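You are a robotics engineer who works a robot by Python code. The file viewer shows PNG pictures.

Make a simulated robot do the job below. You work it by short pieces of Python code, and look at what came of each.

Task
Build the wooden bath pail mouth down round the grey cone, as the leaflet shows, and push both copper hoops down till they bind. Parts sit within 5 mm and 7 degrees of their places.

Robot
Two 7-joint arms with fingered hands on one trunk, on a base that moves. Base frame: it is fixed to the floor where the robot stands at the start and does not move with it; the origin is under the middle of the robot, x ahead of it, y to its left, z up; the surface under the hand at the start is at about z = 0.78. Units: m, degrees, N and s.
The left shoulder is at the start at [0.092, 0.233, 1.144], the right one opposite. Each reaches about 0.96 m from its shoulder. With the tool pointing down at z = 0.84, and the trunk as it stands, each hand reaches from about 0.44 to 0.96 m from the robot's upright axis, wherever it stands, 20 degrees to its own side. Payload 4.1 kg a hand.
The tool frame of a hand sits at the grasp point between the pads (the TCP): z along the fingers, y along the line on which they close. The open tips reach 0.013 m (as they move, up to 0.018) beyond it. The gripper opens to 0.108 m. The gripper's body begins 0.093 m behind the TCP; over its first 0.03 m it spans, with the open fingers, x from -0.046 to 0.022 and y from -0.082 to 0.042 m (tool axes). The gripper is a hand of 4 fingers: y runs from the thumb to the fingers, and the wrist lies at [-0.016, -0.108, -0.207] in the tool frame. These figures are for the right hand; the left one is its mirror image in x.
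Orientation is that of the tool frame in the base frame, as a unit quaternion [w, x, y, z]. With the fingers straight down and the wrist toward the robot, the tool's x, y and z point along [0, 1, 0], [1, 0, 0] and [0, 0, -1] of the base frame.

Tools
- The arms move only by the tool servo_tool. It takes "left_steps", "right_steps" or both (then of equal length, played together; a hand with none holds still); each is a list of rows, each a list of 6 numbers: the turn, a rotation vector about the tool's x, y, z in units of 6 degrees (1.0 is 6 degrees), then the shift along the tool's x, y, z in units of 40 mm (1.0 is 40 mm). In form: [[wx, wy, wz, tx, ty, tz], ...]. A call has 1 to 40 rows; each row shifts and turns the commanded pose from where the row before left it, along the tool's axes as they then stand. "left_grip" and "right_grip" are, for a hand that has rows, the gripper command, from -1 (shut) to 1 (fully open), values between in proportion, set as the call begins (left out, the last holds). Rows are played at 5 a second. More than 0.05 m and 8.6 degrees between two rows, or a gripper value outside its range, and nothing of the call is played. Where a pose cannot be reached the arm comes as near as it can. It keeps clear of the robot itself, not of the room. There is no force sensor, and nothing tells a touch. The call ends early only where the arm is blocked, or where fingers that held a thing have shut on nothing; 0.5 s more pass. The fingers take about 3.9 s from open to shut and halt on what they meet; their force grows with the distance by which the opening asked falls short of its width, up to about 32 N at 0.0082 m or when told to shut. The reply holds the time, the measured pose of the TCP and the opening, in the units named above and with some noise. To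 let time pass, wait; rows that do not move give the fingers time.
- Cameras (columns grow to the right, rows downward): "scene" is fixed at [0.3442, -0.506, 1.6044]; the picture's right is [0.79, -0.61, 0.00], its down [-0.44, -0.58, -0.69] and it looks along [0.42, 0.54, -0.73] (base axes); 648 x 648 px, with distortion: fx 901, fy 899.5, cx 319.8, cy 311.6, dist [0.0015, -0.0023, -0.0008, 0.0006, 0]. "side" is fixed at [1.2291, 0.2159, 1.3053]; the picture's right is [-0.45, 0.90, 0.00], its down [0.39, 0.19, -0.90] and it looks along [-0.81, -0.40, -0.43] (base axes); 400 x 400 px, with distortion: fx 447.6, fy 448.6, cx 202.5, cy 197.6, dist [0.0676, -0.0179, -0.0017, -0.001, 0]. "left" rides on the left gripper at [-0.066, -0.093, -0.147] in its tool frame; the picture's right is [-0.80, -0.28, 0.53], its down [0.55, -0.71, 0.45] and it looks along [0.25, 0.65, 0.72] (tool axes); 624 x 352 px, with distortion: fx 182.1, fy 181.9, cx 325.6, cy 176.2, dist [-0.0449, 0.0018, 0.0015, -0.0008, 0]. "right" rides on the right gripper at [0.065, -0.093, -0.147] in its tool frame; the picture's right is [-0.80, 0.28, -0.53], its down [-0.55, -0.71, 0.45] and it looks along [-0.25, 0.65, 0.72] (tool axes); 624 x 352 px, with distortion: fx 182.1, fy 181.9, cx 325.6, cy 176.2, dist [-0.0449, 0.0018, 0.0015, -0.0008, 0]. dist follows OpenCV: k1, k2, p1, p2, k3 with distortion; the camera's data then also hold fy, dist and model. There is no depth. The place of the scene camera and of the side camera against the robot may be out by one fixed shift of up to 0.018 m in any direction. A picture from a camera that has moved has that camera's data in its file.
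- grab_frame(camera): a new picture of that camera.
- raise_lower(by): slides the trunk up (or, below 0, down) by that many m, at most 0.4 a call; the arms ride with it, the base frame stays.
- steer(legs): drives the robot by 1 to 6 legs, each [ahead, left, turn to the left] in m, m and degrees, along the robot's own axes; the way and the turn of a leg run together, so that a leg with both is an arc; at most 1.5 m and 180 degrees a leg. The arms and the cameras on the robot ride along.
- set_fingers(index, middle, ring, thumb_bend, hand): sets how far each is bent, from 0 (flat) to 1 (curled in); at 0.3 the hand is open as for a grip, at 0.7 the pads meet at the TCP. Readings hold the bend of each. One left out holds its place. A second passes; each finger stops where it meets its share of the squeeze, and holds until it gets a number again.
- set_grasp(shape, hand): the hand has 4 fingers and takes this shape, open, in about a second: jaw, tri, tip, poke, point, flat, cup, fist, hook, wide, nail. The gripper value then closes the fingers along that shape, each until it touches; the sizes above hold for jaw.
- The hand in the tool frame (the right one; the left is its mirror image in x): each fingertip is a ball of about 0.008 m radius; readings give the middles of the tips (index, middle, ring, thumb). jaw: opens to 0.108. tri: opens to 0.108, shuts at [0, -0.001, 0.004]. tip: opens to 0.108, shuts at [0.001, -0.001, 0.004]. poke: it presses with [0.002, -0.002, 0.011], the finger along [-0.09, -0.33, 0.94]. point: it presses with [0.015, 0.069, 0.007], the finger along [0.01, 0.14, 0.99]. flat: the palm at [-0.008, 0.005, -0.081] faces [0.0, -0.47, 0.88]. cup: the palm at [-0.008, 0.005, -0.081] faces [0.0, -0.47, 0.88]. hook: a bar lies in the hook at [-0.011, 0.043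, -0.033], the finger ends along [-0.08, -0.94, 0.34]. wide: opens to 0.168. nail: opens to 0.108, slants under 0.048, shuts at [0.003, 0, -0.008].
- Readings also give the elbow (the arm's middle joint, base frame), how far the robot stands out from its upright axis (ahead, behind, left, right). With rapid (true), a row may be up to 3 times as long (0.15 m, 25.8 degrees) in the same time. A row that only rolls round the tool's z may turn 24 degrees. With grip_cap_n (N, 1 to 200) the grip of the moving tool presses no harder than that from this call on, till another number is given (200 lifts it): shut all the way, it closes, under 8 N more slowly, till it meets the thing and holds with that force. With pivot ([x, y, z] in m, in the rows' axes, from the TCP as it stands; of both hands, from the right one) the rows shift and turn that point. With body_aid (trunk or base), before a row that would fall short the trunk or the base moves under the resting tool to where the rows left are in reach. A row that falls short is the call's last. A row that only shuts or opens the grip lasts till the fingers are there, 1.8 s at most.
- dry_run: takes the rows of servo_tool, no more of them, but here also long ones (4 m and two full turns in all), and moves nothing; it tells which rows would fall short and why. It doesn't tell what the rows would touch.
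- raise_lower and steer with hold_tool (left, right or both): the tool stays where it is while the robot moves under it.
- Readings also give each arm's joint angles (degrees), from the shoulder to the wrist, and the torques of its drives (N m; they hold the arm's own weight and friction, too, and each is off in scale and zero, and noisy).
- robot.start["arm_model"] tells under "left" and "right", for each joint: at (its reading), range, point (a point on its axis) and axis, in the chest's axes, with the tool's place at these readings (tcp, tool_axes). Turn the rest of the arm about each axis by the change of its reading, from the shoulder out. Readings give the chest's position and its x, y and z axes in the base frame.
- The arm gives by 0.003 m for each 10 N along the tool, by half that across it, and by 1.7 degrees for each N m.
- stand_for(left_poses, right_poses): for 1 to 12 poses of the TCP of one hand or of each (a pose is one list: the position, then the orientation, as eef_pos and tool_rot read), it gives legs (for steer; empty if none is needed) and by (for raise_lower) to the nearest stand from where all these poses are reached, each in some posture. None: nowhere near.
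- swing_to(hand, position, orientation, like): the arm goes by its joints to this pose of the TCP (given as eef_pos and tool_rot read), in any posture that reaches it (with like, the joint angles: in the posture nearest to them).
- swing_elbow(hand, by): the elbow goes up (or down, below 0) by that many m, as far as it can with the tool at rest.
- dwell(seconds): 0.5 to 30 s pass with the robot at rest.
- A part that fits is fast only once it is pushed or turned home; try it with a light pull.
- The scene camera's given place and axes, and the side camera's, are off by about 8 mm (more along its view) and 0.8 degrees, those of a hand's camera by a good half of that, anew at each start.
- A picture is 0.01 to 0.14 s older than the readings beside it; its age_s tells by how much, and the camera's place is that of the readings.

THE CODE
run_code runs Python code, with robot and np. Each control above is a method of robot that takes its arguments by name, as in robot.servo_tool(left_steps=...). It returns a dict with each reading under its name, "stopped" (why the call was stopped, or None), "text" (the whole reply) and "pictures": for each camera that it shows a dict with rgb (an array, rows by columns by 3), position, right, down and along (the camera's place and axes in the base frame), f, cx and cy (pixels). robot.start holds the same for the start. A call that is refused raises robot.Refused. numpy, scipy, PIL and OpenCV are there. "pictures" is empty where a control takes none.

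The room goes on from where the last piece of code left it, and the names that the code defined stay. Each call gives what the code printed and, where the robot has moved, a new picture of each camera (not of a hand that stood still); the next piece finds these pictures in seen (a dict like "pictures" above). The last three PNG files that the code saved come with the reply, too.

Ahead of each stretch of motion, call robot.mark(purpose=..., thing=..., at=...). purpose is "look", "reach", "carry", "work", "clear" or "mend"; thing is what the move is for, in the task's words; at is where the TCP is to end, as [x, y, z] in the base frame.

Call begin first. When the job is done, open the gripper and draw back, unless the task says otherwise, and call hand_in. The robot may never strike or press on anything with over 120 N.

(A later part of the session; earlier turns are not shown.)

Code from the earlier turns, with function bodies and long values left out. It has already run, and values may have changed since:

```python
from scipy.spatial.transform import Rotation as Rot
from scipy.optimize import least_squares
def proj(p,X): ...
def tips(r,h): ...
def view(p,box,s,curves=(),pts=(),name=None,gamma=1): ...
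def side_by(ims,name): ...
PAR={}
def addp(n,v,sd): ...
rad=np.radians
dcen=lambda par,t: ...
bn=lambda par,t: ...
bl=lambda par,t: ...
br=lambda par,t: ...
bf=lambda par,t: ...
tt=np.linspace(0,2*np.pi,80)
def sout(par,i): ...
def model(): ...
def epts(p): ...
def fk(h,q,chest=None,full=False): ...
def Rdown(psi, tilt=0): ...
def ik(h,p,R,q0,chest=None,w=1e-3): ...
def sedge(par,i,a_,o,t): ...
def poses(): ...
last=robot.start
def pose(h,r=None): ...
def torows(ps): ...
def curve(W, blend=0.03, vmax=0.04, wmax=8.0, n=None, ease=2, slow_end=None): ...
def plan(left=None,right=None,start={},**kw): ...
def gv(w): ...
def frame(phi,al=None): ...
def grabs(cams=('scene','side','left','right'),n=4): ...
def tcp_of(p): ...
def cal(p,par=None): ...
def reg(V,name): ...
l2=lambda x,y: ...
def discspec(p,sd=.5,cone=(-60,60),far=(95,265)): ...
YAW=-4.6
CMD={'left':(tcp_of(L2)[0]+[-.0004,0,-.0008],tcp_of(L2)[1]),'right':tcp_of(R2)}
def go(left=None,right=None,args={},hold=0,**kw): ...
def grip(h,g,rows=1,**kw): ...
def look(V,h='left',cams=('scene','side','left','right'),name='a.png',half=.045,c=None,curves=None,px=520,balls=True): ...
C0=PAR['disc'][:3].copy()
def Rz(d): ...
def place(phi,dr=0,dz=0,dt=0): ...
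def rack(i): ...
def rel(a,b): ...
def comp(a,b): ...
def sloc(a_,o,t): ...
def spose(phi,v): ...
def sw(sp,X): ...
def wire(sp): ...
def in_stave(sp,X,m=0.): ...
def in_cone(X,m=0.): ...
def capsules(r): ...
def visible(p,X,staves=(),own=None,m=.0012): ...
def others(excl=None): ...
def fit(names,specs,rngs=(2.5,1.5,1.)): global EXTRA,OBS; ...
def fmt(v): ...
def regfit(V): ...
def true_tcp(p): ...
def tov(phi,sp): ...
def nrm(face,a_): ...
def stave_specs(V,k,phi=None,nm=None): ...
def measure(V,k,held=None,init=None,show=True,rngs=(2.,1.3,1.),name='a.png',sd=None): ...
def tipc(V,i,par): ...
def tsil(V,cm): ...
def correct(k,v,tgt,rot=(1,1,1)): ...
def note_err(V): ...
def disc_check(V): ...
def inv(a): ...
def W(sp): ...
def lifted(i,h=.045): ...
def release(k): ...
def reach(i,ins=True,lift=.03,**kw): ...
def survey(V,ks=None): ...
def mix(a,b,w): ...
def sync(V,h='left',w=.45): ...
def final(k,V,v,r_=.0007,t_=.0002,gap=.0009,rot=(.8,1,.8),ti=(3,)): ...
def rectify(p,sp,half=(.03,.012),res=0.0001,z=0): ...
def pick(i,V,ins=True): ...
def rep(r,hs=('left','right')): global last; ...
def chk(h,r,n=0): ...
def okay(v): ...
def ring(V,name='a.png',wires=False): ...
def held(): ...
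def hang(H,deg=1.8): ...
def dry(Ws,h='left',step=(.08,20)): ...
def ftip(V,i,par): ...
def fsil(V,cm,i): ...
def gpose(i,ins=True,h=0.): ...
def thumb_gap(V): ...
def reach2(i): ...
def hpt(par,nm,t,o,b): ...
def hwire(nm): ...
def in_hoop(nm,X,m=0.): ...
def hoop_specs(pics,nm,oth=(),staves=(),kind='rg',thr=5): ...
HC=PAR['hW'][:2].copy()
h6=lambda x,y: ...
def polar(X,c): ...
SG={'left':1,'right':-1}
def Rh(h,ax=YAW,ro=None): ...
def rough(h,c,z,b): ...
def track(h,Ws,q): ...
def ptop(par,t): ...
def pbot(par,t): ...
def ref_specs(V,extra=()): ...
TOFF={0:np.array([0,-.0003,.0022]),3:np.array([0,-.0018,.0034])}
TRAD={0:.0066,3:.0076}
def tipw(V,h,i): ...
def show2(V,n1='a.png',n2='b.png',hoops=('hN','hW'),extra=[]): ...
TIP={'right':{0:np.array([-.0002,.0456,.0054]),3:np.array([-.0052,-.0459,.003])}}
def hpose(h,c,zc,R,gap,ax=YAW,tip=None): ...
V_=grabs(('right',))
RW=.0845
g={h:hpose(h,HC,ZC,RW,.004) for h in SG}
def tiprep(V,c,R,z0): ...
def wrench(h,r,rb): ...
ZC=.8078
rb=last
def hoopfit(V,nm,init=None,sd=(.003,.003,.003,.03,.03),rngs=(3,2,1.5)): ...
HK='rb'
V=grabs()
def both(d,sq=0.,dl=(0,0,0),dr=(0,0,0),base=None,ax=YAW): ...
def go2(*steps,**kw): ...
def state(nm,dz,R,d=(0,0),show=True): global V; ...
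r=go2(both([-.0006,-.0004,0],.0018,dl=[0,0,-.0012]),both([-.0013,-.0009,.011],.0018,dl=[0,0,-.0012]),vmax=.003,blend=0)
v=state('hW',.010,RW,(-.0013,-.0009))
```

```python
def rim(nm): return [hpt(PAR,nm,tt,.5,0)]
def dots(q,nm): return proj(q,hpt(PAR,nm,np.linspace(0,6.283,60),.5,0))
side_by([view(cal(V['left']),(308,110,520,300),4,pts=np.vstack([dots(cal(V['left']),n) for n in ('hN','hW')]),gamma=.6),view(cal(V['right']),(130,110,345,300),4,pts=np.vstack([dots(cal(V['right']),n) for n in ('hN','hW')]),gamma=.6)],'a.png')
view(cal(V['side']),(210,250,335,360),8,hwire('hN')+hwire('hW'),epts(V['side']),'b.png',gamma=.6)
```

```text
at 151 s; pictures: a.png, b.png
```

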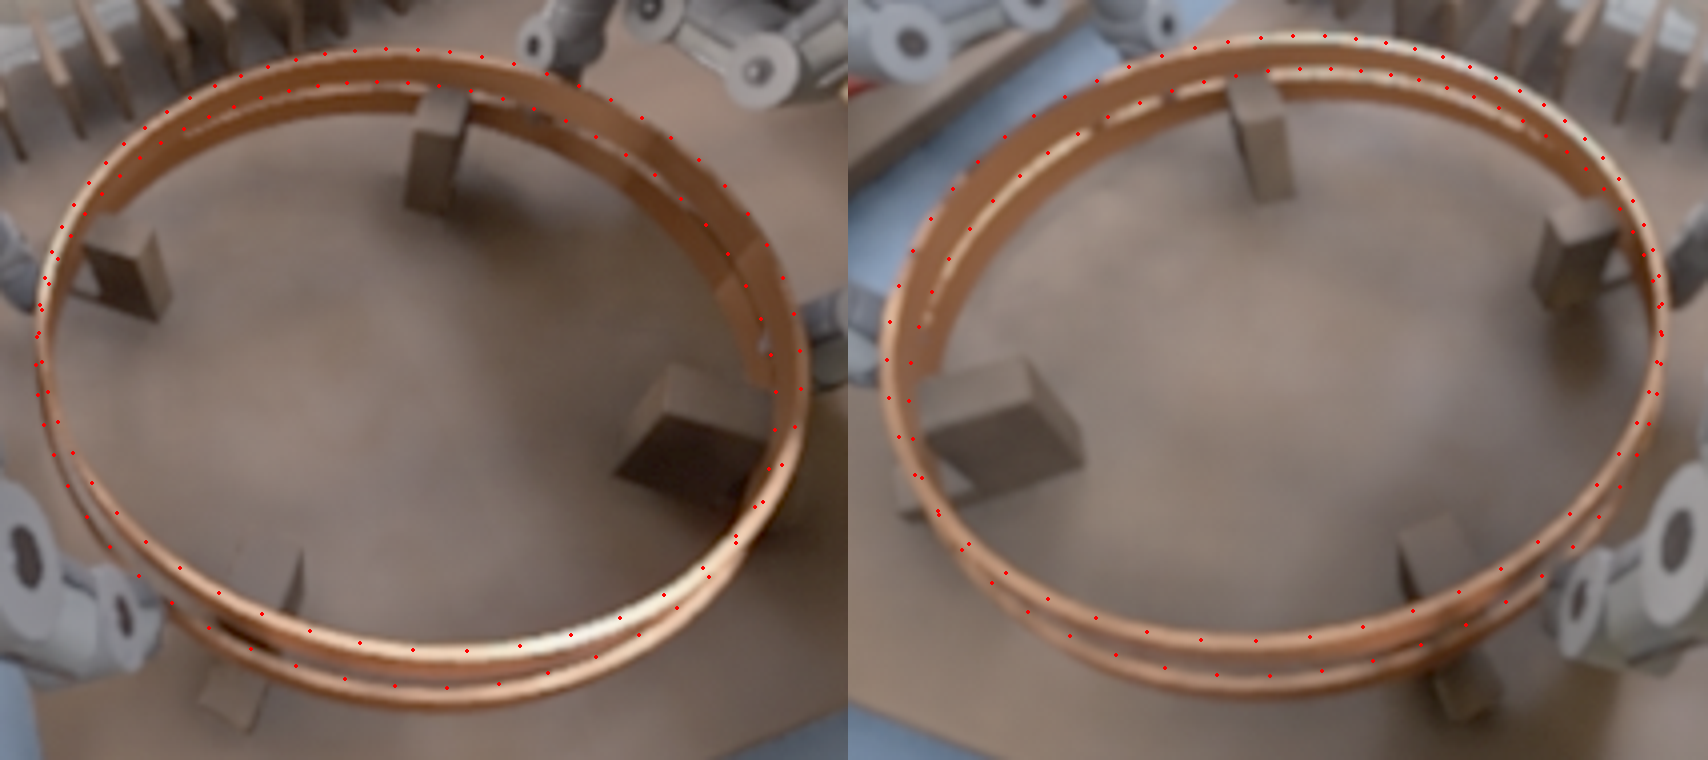

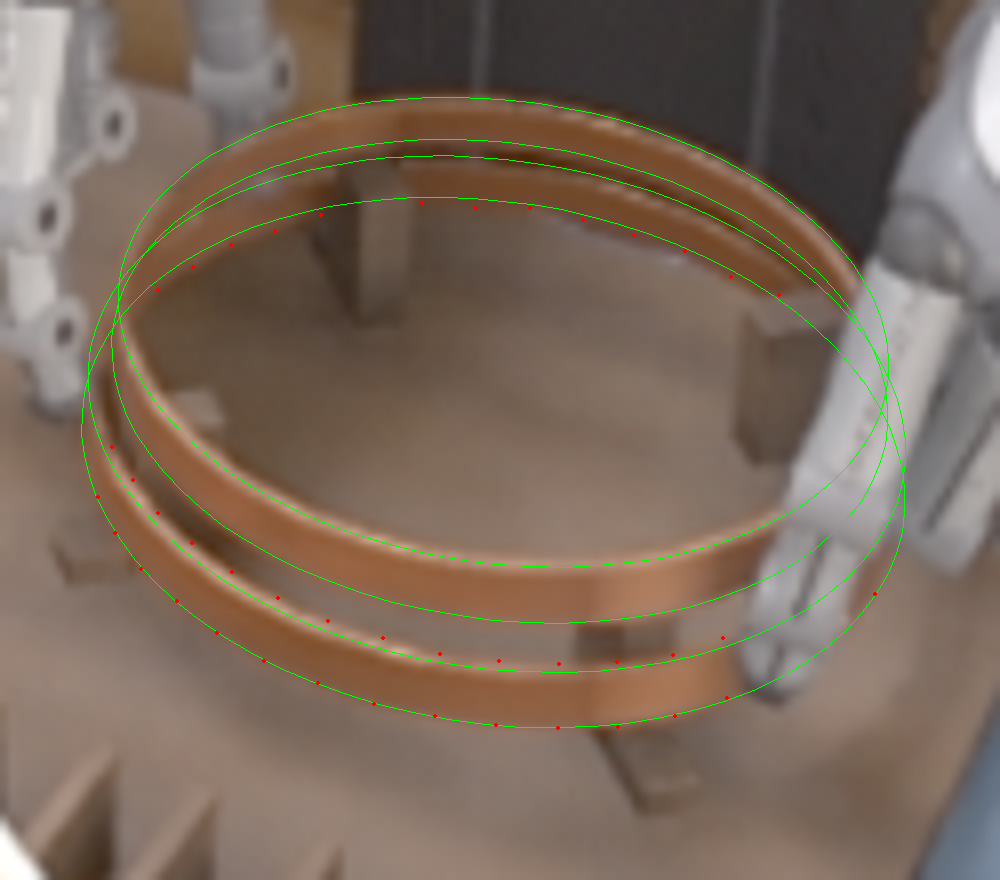

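```python
r=go2(both([-.0019,-.0003,.0025]),both([-.0019,-.0003,.042]),vmax=.0045,blend=0)
v=state('hW',.042,RW,(-.0025,-.0003));n0=PAR['hN'].copy();hoopfit(V,'hN')
```

```text
left [0.629, 0.1286, 0.8665] w 0.0761 tipy [0.0474, -0.0033, -0.0071, -0.0464] q [77, 80, -102, 135, 26, -43, 109] t 154.2
right [0.6162, -0.0233, 0.8674] w 0.072 tipy [0.0454, -0.0037, -0.0072, -0.0445] q [72, 34, -64, 115, -139, 88, -77] t 154.2
   left rows 12 err mm [ 1.7  3.  -0.6] deg [ 0.1 -0.1  0.1]
   right rows 12 err mm [ 0.7 -3.  -0.9] deg [-0.1 -0.  -0.3]
[[0.0024, 0.0474, 0.0041], [0.0038, -0.0464, 0.0022]] [[-0.0012, 0.0454, 0.0048], [-0.0052, -0.0445, 0.0031]] [array([ 6. , -9.9, -3.8]), array([-0.6,  5.8,  2. ])]
hW [0.6247 0.0527 0.8636] tilt deg [-0.41  0.3 ] from stand [ 1.1 -1.2] from pail [ 21.4 252.9] {'scene': 1, 'side': 43, 'left': 44, 'right': 42}
left true-cmd [1.3 2.8 0.3] ['gap -0.8 ang 55.6 dz -3.1', 'gap -1.4 ang 119.2 dz -2.5']
right true-cmd [-0.3 -2.9 -0.9] ['gap -2.8 ang -66.4 dz -3.5', 'gap -0.4 ang -127.4 dz -3.7']
hN [0.6236 0.0537 0.8403] tilt deg [ 0.07 -0.09] from stand [-0.  -0.2] from pail [ 20.3 253.9] {'scene': 0, 'side': 48, 'left': 44, 'right': 45}
at 154 s; pictures: scene, right, left, side, a.png, b.png
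```

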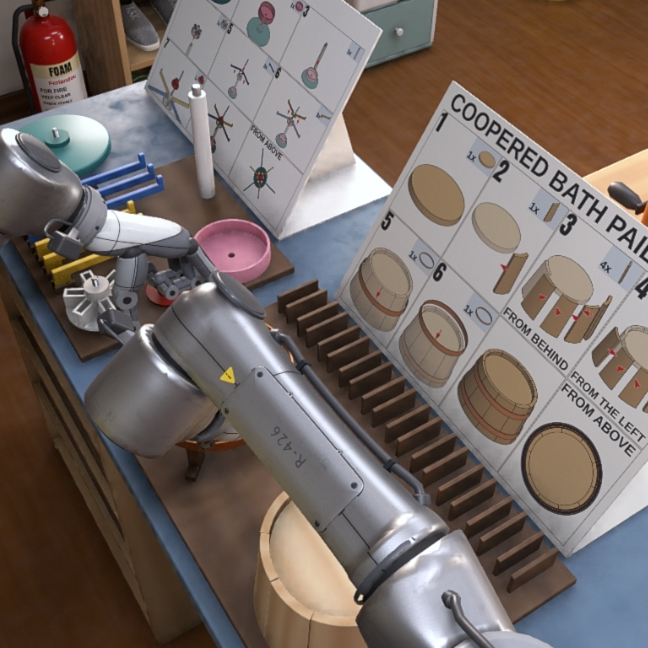

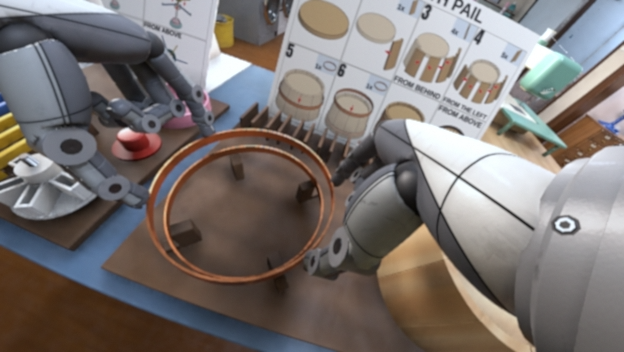

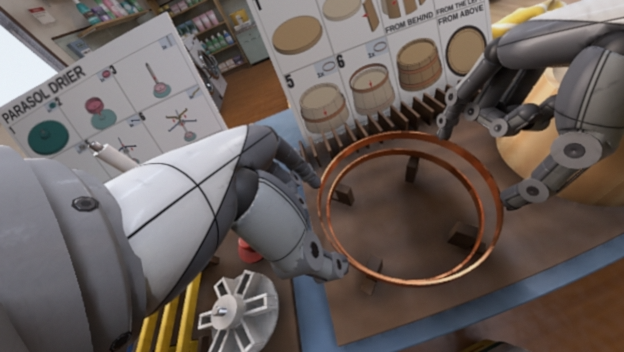

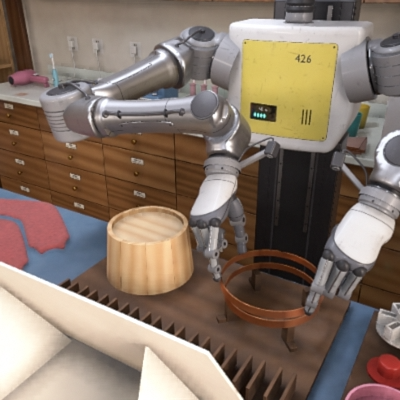

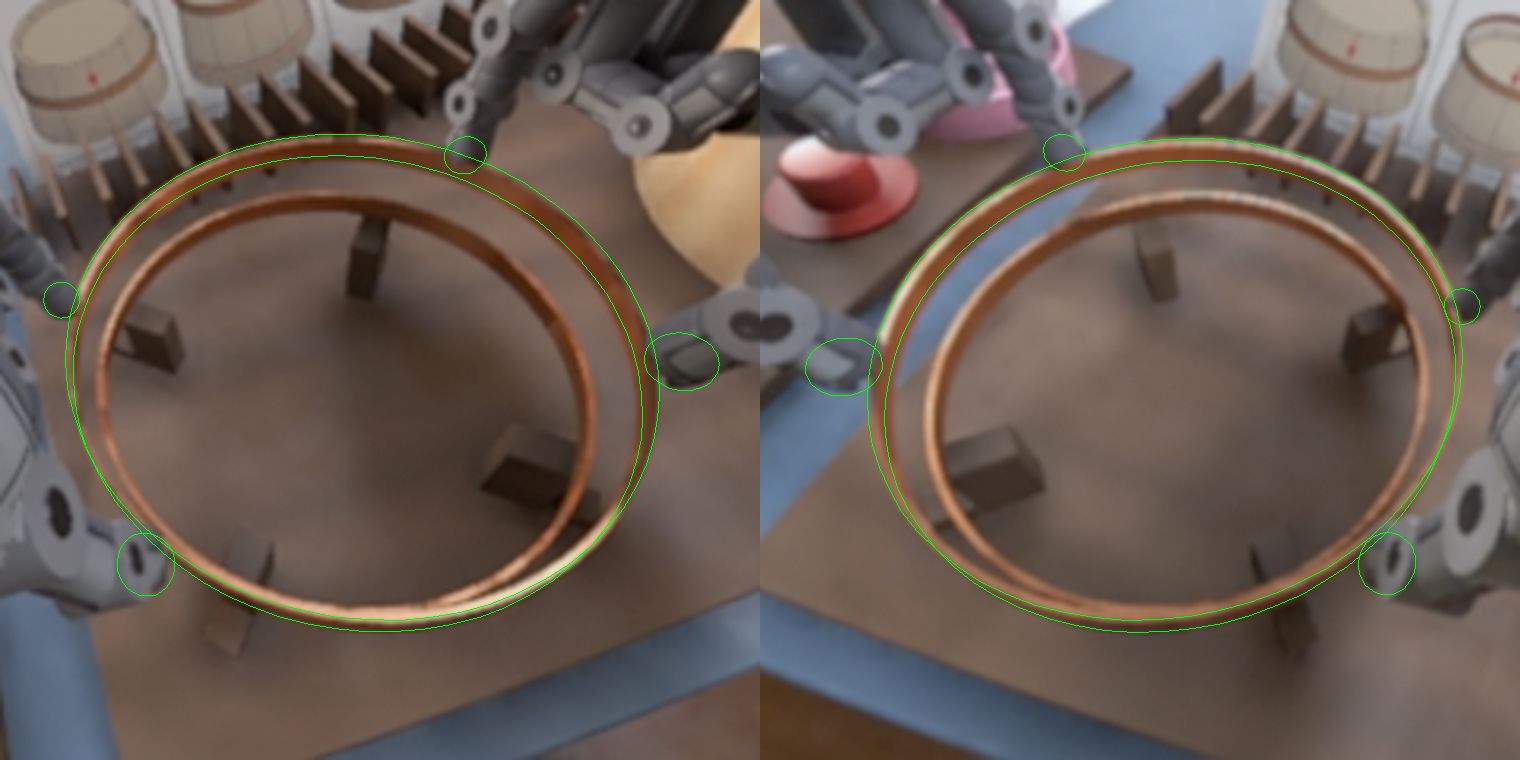

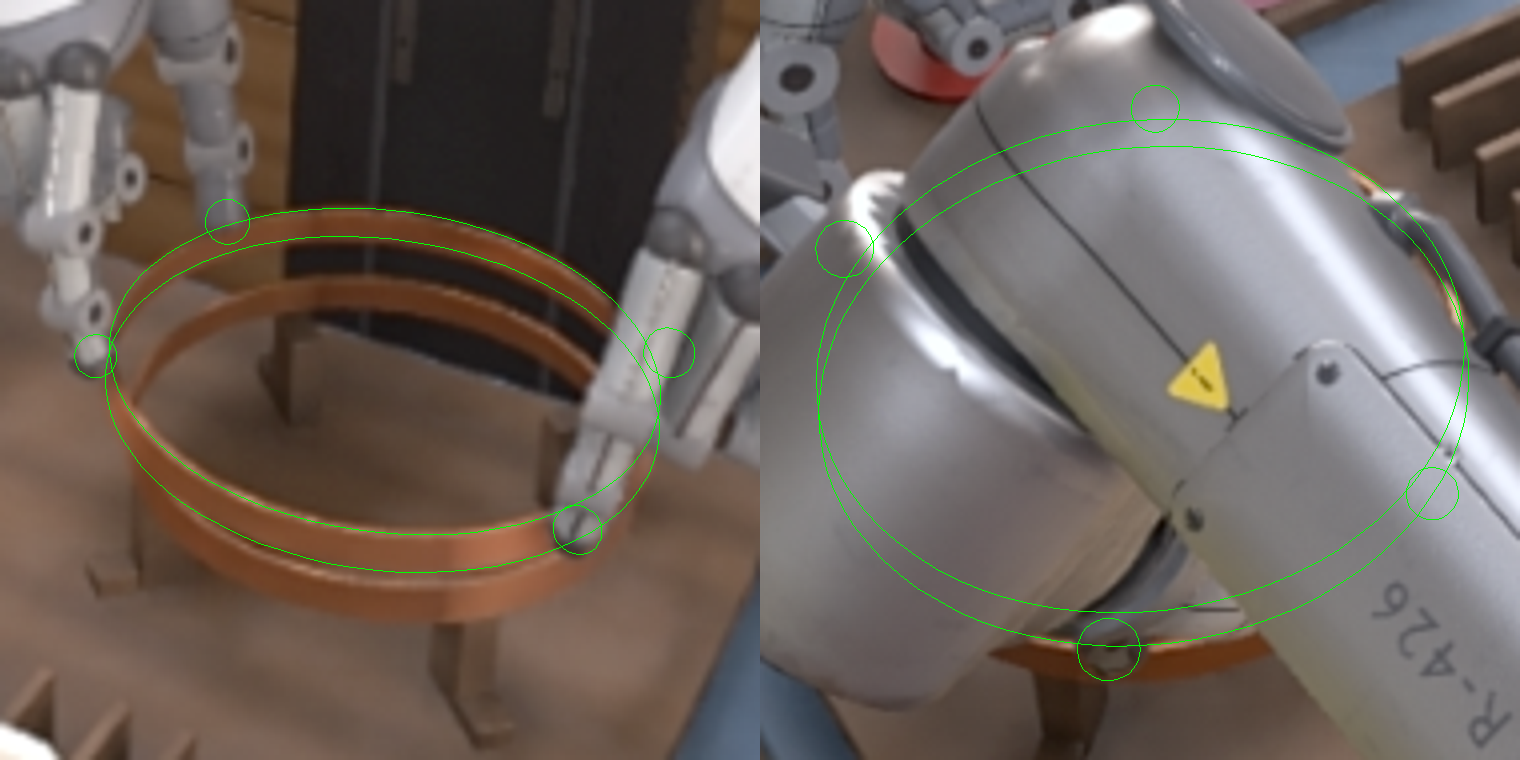

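```python
PAR['hN']=n0
PC=C0[:2]+[-.0003,0];d=PC-v[:2]
s1=both([0,-.008,.920-v[2]]);s2=both([d[0],d[1],.920-v[2]]);s3=both([d[0],d[1],.911-v[2]])
kw=dict(vmax=.016,blend=[.022,.008],ease=4)
t_=robot.dry_run(**plan(left=[s['left'] for s in (s1,s2,s3)],right=[s['right'] for s in (s1,s2,s3)],start=CMD,**kw))['text'];print(t_[:100]);assert t_.startswith('every row')
r=go2(s1,s2,s3,**kw);print(r['chest position'],r['right_elbow'],r['left_elbow'])
def chan(p,kind):
    key='ch'+kind
    if key not in p:
        a_=p['rgbf']
        p[key]={'lum':lambda:a_.mean(2),'rb':lambda:a_[...,0]-a_[...,2],'r':lambda:a_[...,0],'b':lambda:a_[...,2],'rg':lambda:a_[...,0]-a_[...,1],'cu':lambda:a_[...,0]-1.15*a_[...,1]}[kind]()
    return p[key]
HK='cu'
v=state('hW',.911-v[2],RW,d)
```

```text
every row is in reach
left fingertips at the last pose, as now bent (base frame): [[0.652, -0.127, 0
left [0.6062, -0.1262, 0.9175] w 0.0761 tipy [0.0474, -0.0033, -0.0071, -0.0446] q [92, 43, -96, 133, 39, -70, 128] t 159.1
right [0.5939, -0.2772, 0.9136] w 0.072 tipy [0.0462, -0.0037, -0.0072, -0.0461] q [59, 78, -54, 129, -121, 65, -95] t 159.1
   left rows 23 err mm [0.6 1.  3. ] deg [ 0.3 -0.   0.2]
   right rows 23 err mm [ 0.1 -4.  -2.1] deg [ 0.   0.  -0.2]
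[0.0787, -0.0751, 1.1238] [0.3474, -0.6485, 1.1396] [0.5234, 0.2872, 1.195]
[[0.0024, 0.0474, 0.0041], [0.0055, -0.0446, 0.0025]] [[-0.001, 0.0462, 0.0041], [-0.0048, -0.0461, 0.0028]] [array([  5. , -10.2,   0.2]), array([ 1.1,  5.2, -1.9])]
hW [ 0.603  -0.2011  0.9107] tilt deg [0.64 0.55] from stand [ -20.6 -255. ] from pail [-0.3 -0.9] {'scene': 30, 'side': 55, 'left': 48, 'right': 47}
left true-cmd [0.6 1.4 2.6] ['gap -1.6 ang 55.9 dz -0.6', 'gap -1.0 ang 118.3 dz -0.8']
right true-cmd [ 0.4 -3.7 -2.5] ['gap -2.3 ang -65.5 dz -4.1', 'gap -0.3 ang -128.1 dz -4.6']
at 159 s; pictures: scene, right, left, side, a.png, b.png
```

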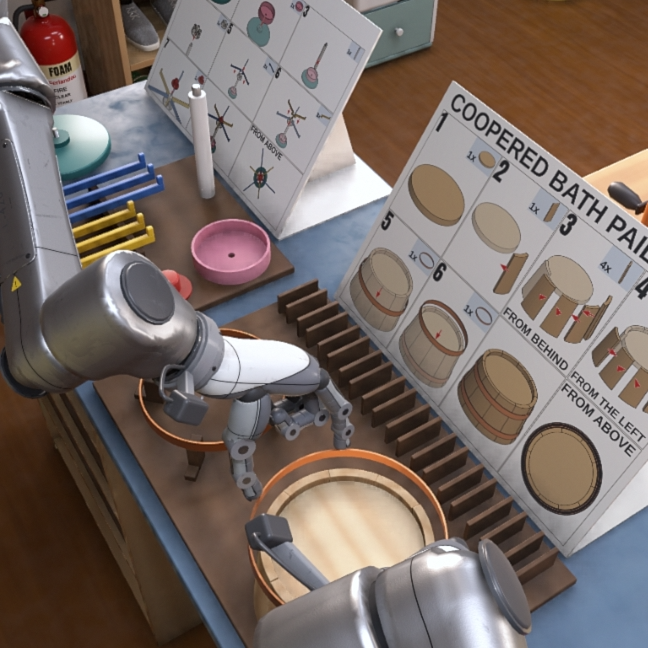

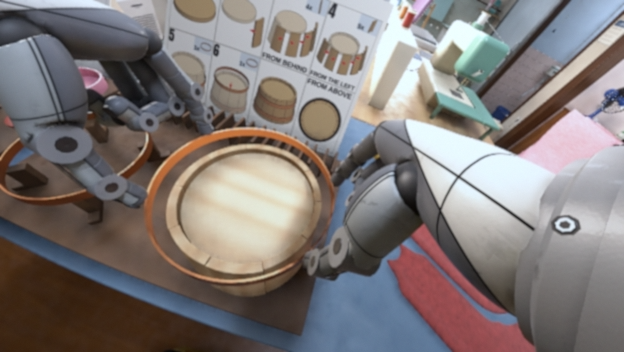

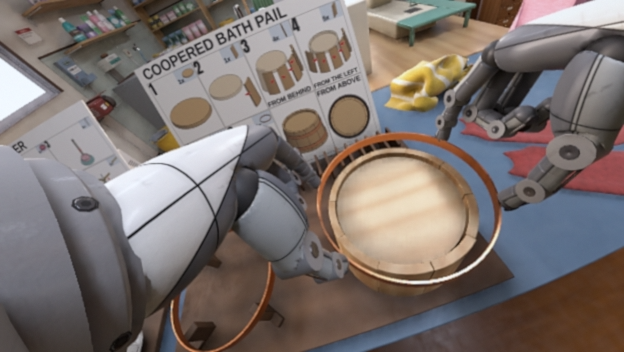

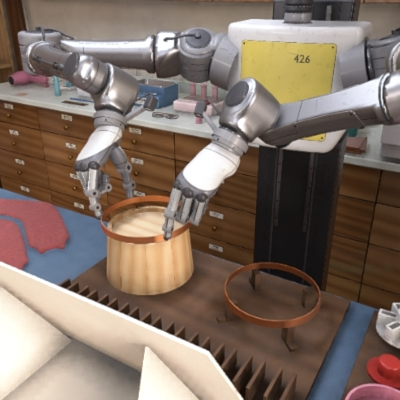

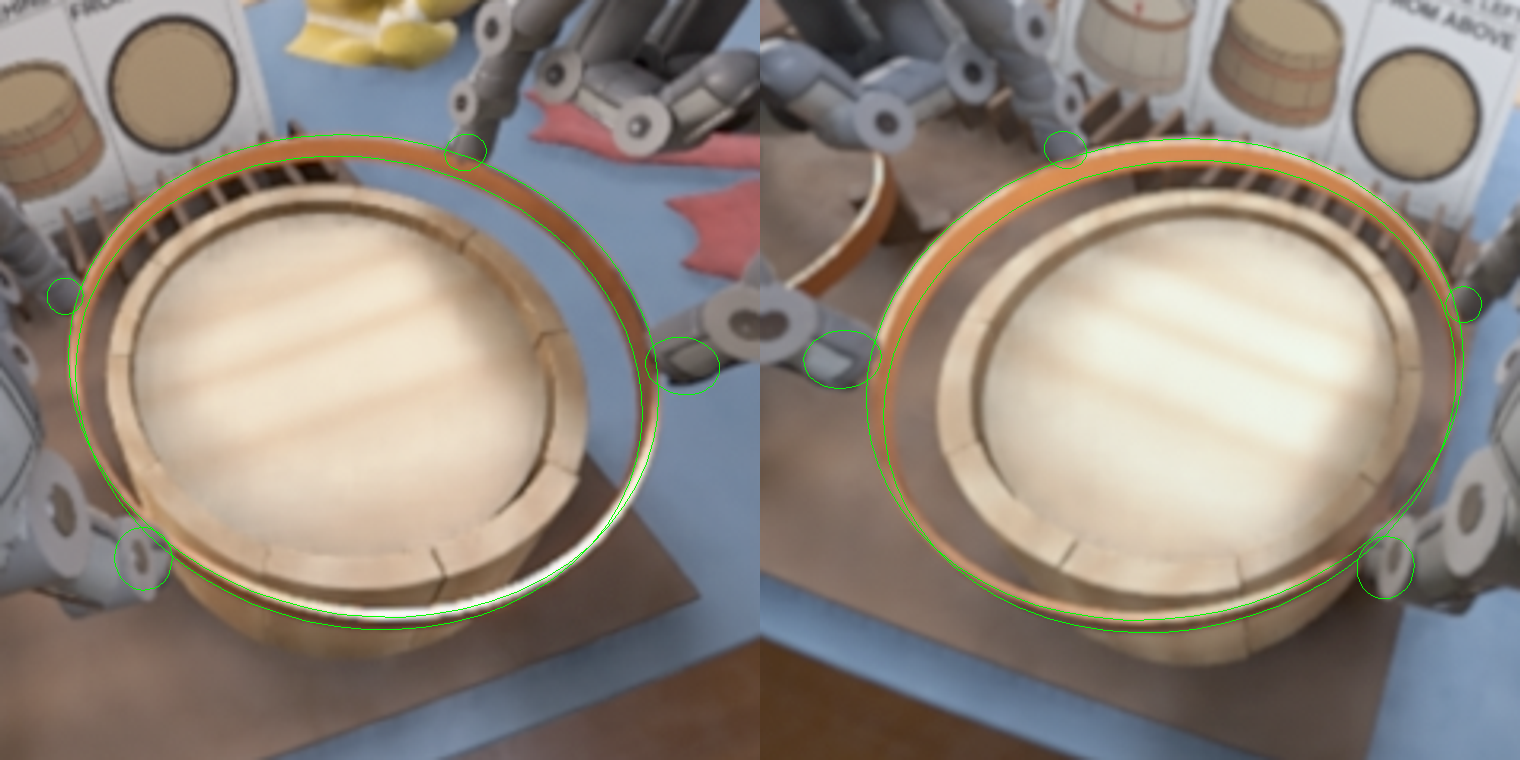

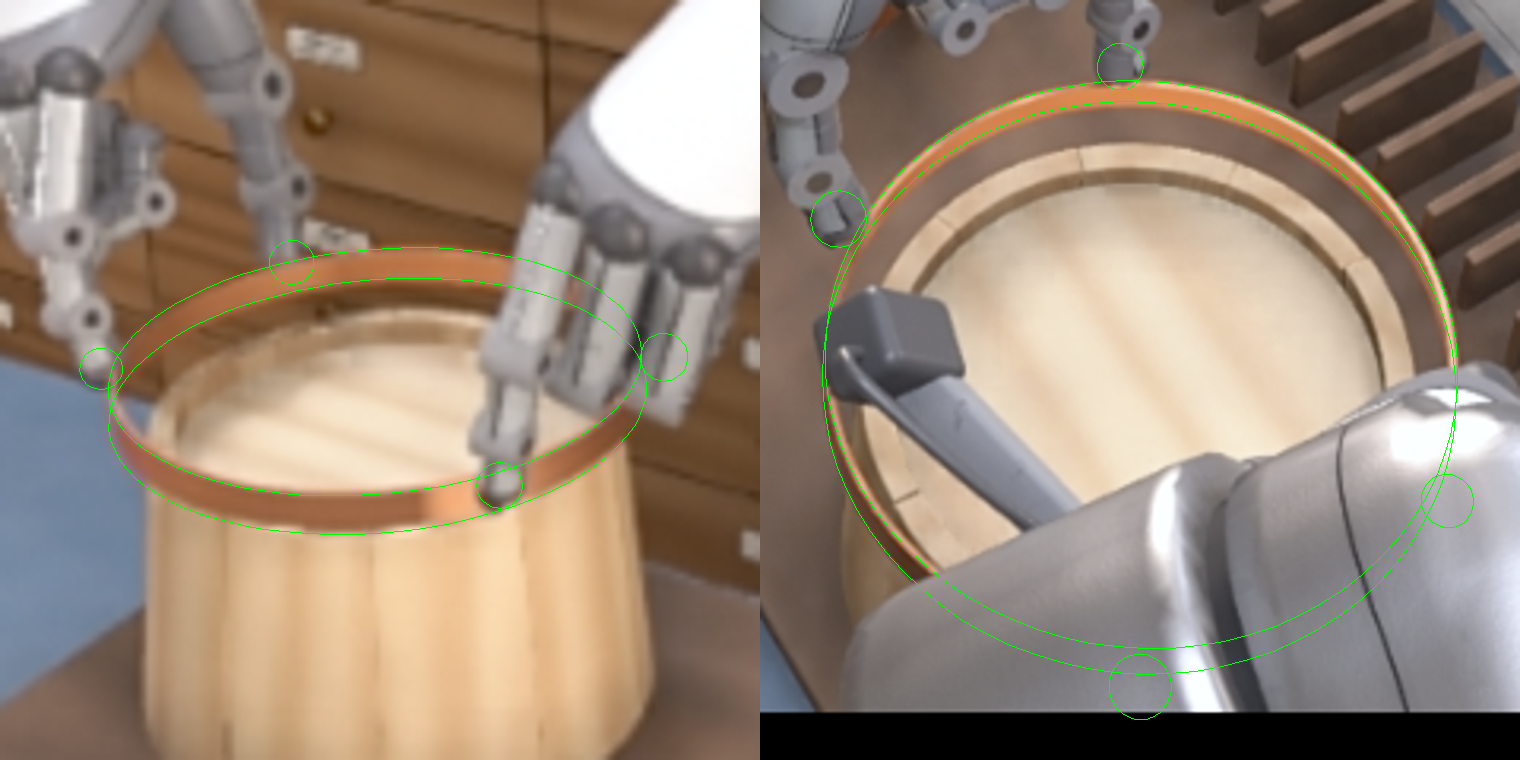

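```python
lv=dict(dl=[0,0,-.0013],dr=[0,0,.0013])
r=go2(both([0,.0006,-.008],**lv),both([0,.0006,.838-v[2]],**lv),vmax=.009,blend=0)
v=state('hW',.838-v[2],RW,(0,.0006))
```

```text
left [0.6061, -0.1254, 0.843] w 0.0761 tipy [0.0474, -0.0033, -0.0071, -0.0446] q [84, 39, -101, 129, 28, -70, 130] t 161.6
right [0.5937, -0.275, 0.8427] w 0.072 tipy [0.0462, -0.0037, -0.0072, -0.0461] q [52, 74, -57, 128, -132, 62, -92] t 161.6
   left rows 11 err mm [0.5 1.2 2.5] deg [ 0.1 -0.   0.2]
   right rows 11 err mm [-0.1 -2.4 -1.6] deg [ 0.   0.  -0.4]
[[0.0024, 0.0474, 0.0041], [0.0055, -0.0446, 0.0025]] [[-0.001, 0.0462, 0.0041], [-0.0048, -0.0461, 0.0028]] [array([ 3.4, -9.5,  1.1]), array([-1.8,  3.8, -0.3])]
hW [ 0.6024 -0.2002  0.839 ] tilt deg [-0.41  0.52] from stand [ -21.2 -254.2] from pail [-0.9 -0.1] {'scene': 3, 'side': 31, 'left': 14, 'right': 21}
left true-cmd [-0.2  2.   3. ] ['gap -1.4 ang 56.1 dz -2.5', 'gap -0.7 ang 118.2 dz -2.7']
right true-cmd [-0.5 -3.6 -1.8] ['gap -2.3 ang -65.7 dz -3.2', 'gap -0.1 ang -128.2 dz -3.6']
at 162 s; pictures: scene, right, left, side, a.png, b.png
```

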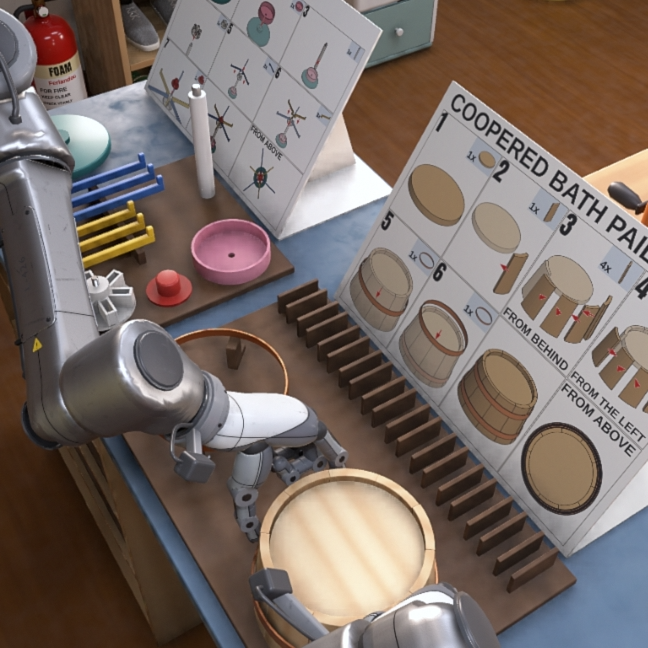

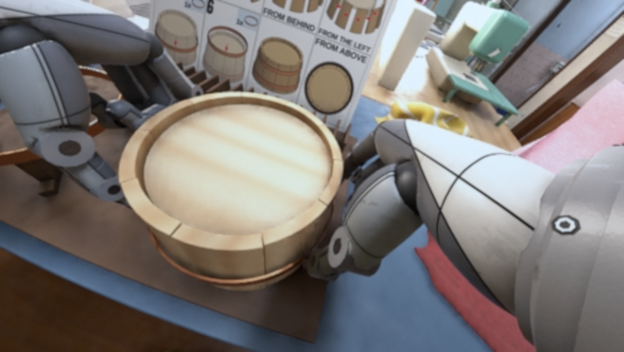

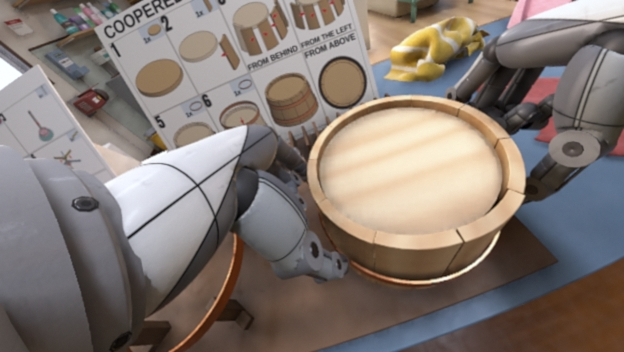

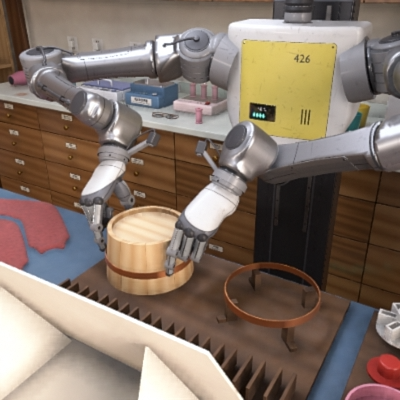

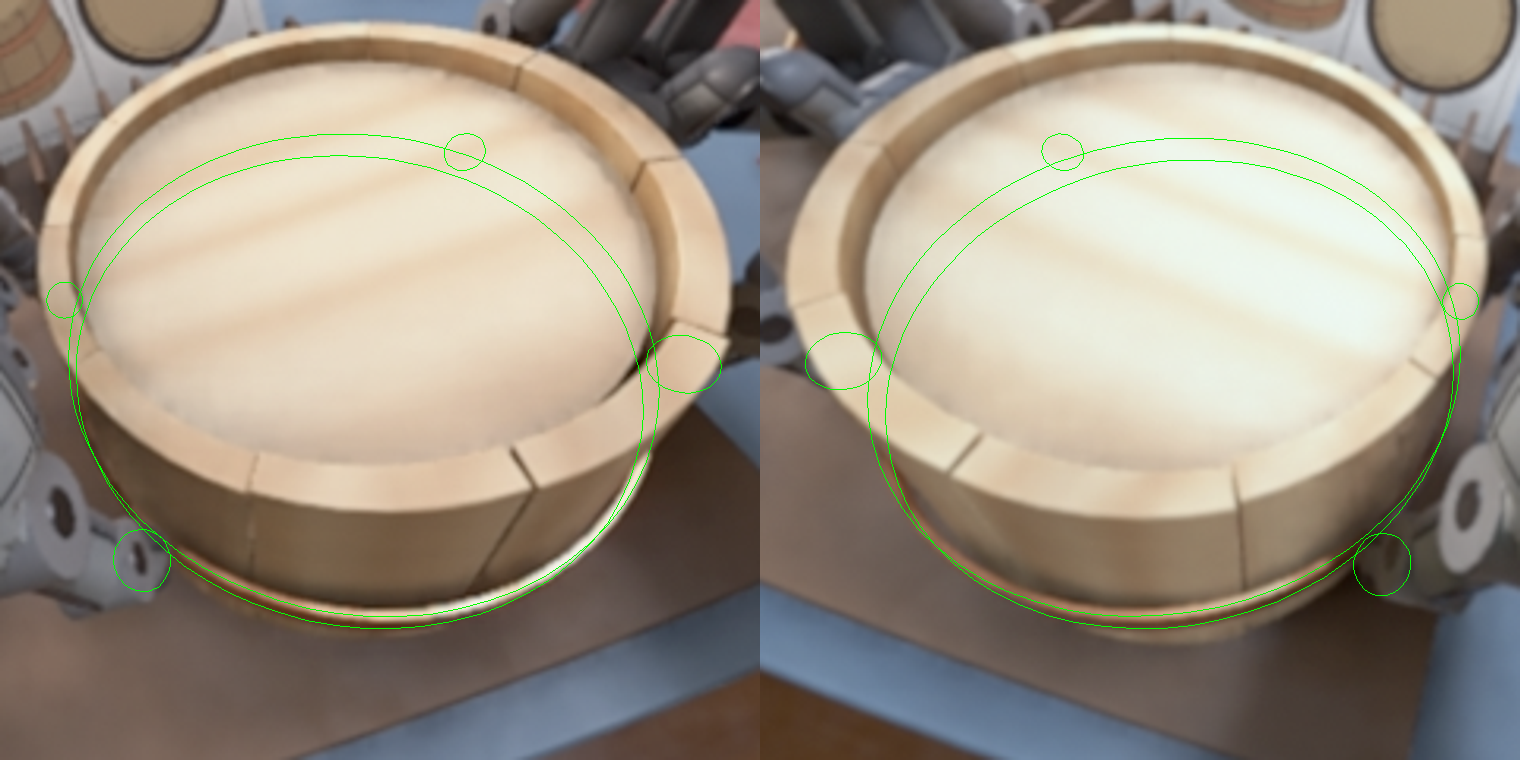

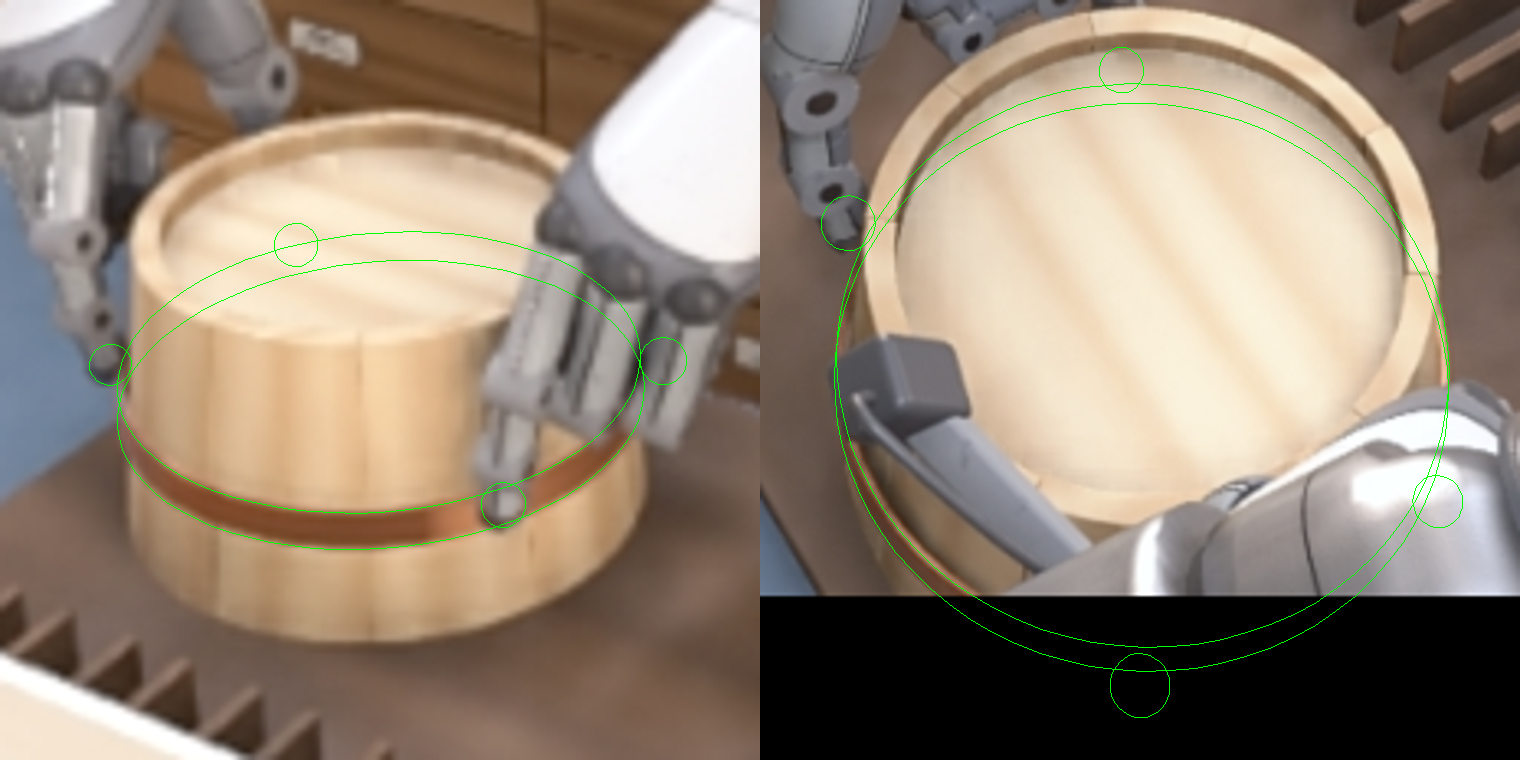

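```python
rb0=rb;rb=last
tg=both([.0006,0,-.024],.0025)
robot.mark(purpose='work',thing='wide copper hoop',at=[float(x) for x in tg['left'][0]])
r=go2(both([.0005,0,-.008],.0025),tg,vmax=.003,blend=0)
def pailview(V,hoops=('hW',),name='a.png',wires=True):
    cs=sum([hwire(n) for n in hoops],[]) if wires else []
    A=view(cal(V['side']),(90,190,210,310),6,cs);B=view(cal(V['scene']),(230,430,470,670),3,[])
    C=view(cal(V['left']),(290,70,530,310),3,[]);D_=view(cal(V['right']),(110,70,350,310),3,[])
    side_by([A,B],name);side_by([C,D_],'b.png')
v=state('hW',-.021,RW,(.0005,0),show=False);pailview(V)
```

```text
left [0.6062, -0.126, 0.8191] w 0.077 tipy [0.0476, -0.0038, -0.0063, -0.0444] q [82, 38, -102, 126, 25, -69, 131] t 164.3
right [0.5945, -0.2757, 0.8199] w 0.0719 tipy [0.0458, -0.0037, -0.0072, -0.0454] q [50, 73, -58, 127, -136, 61, -92] t 164.3
   left rows 11 err mm [0.2 3.1 2.6] deg [ 0.3 -0.1  0.1]
   right rows 11 err mm [-0.1 -5.6 -0.4] deg [-0.1 -0.  -0.3]
[[0.0026, 0.0476, 0.0041], [0.0045, -0.0444, 0.0031]] [[-0.002, 0.0458, 0.0039], [-0.0053, -0.0454, 0.0017]] [array([-1.2, -6.8, -5.8]), array([-0.2,  6.9, -3.1])]
hW [ 0.603  -0.2002  0.8188] tilt deg [-1.6   1.44] from stand [ -20.7 -254.1] from pail [-0.3  0. ] {'scene': 1, 'side': 26, 'left': 10, 'right': 15}
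left true-cmd [-0.2  3.6  4.1] ['gap -2.0 ang 55.8 dz -5.1', 'gap -2.5 ang 118.9 dz -5.7']
right true-cmd [-0.7 -4.9  0.2] ['gap -2.7 ang -65.9 dz -5.0', 'gap -0.6 ang -128.0 dz -4.6']
at 164 s; pictures: scene, right, left, side, a.png, b.png
```

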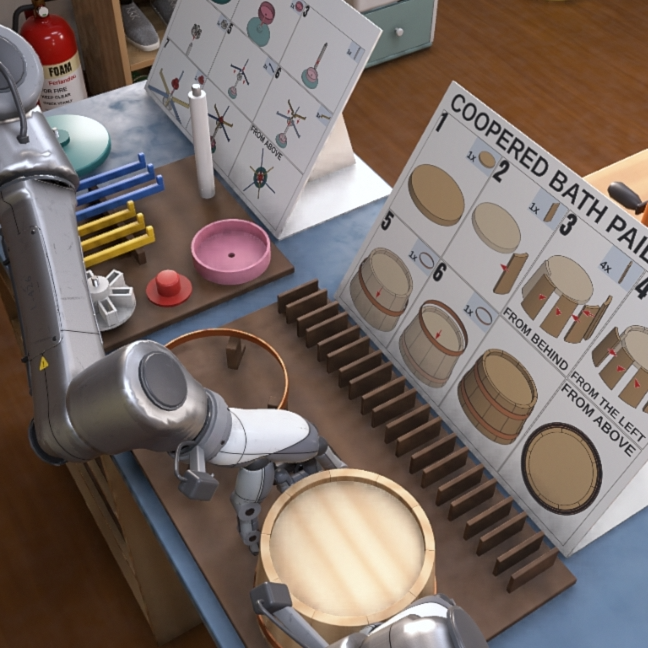

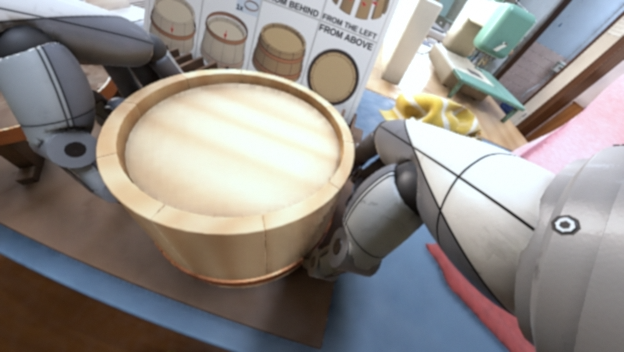

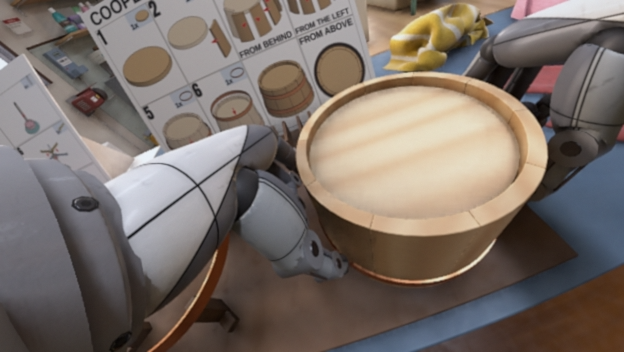

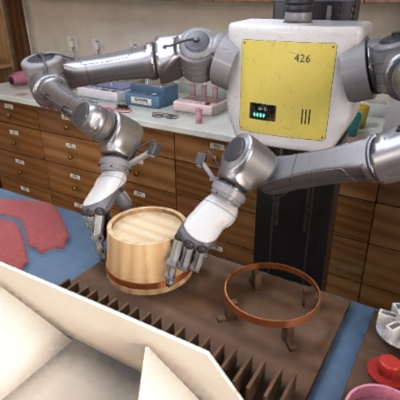

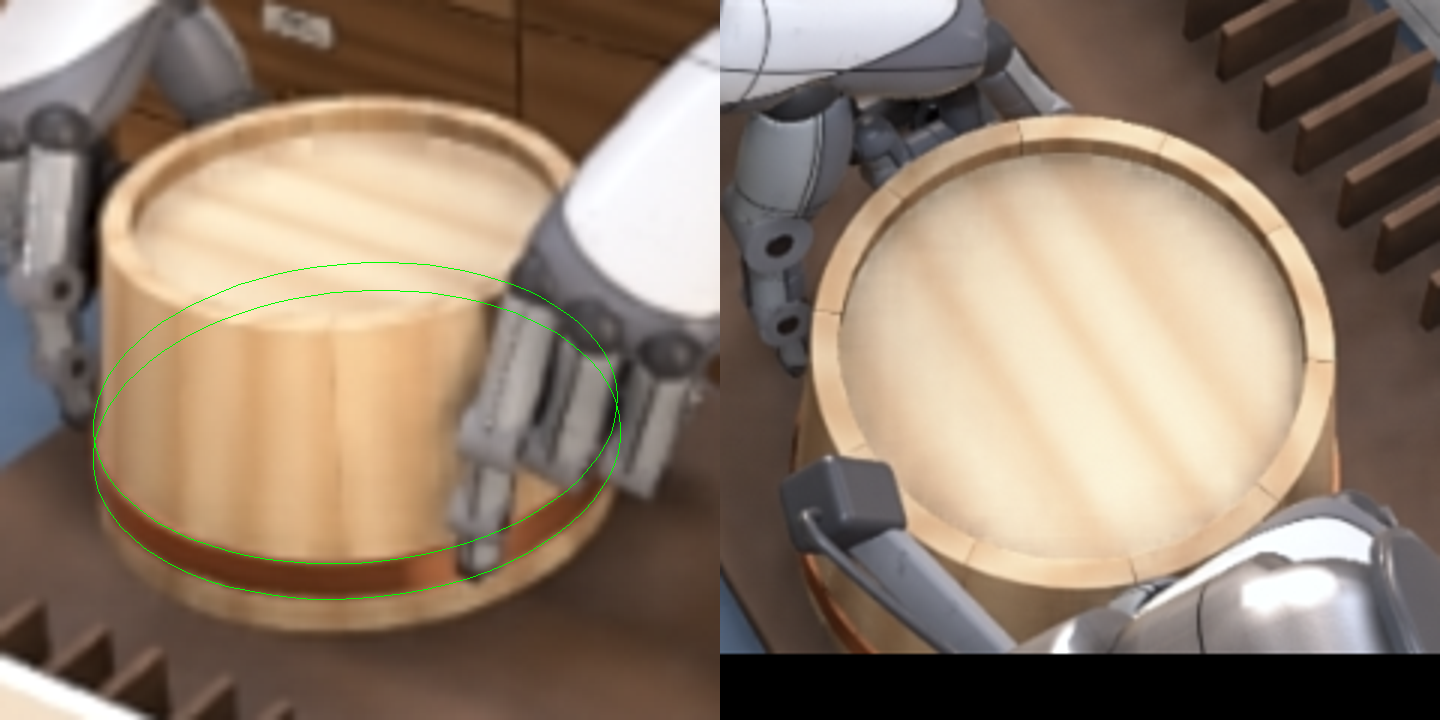

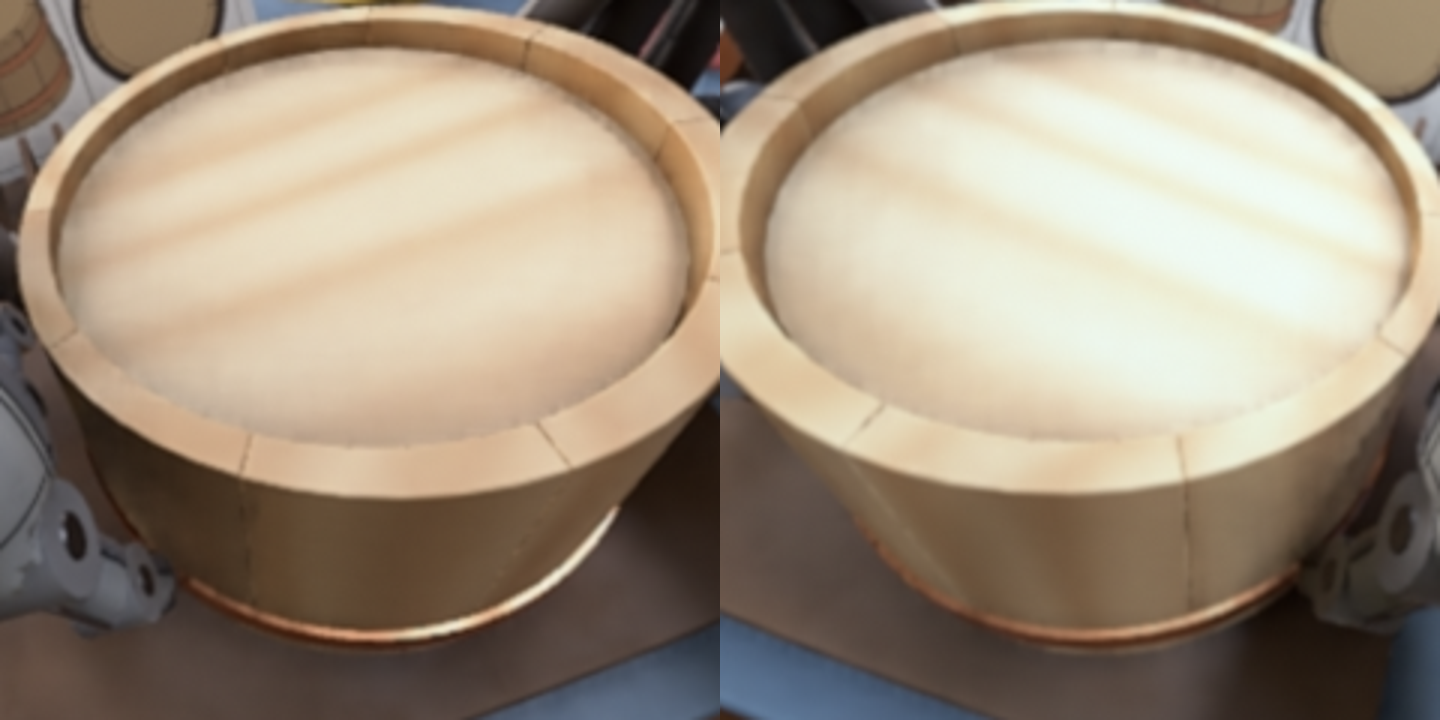

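```python
def pitched(s,deg):
    Q=Rot.from_rotvec(Rz(YAW)@[0,rad(deg),0]).as_matrix();return {h:(s[h][0],Q@s[h][1]) for h in s}
r=go2(both([0,0,-.0005],.0025),pitched(both([0,0,0],.003,dl=[0,0,-.0035],dr=[0,0,-.007]),-2),vmax=.002,blend=0,hold=1)
v=state('hW',-.0015,RW,show=False);pailview(V)
```

```text
left [0.6073, -0.128, 0.8185] w 0.0771 tipy [0.0476, -0.0033, -0.0058, -0.0485] q [81, 37, -103, 126, 22, -71, 131] t 166.4
right [0.5962, -0.2741, 0.8155] w 0.0733 tipy [0.0469, -0.0037, -0.0072, -0.0471] q [49, 72, -58, 128, -140, 61, -91] t 166.4
   left rows 8 err mm [1.6 4.1 5.5] deg [ 0.4 -0.2  0.2]
   right rows 8 err mm [ 1.3 -7.   2.2] deg [-0.3  0.  -0. ]
[[0.0026, 0.0476, 0.0041], [0.0045, -0.0485, 0.0017]] [[-0.003, 0.0469, 0.0028], [-0.0046, -0.0471, 0.0019]] [array([-2.1, -9.5, -4.6]), array([ 2. , 10.5, -8.7])]
hW [ 0.6031 -0.2     0.817 ] tilt deg [-0.42  0.79] from stand [ -20.5 -253.9] from pail [-0.2  0.2] {'scene': 0, 'side': 28, 'left': 9, 'right': 13}
left true-cmd [0.7 4.9 5.3] ['gap -3.0 ang 54.7 dz -4.0', 'gap -2.1 ang 121.2 dz -6.5']
right true-cmd [-0.5 -6.2  2.3] ['gap -2.2 ang -65.0 dz -5.8', 'gap -1.6 ang -129.3 dz -9.3']
at 166 s; pictures: scene, right, side, a.png, b.png
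```

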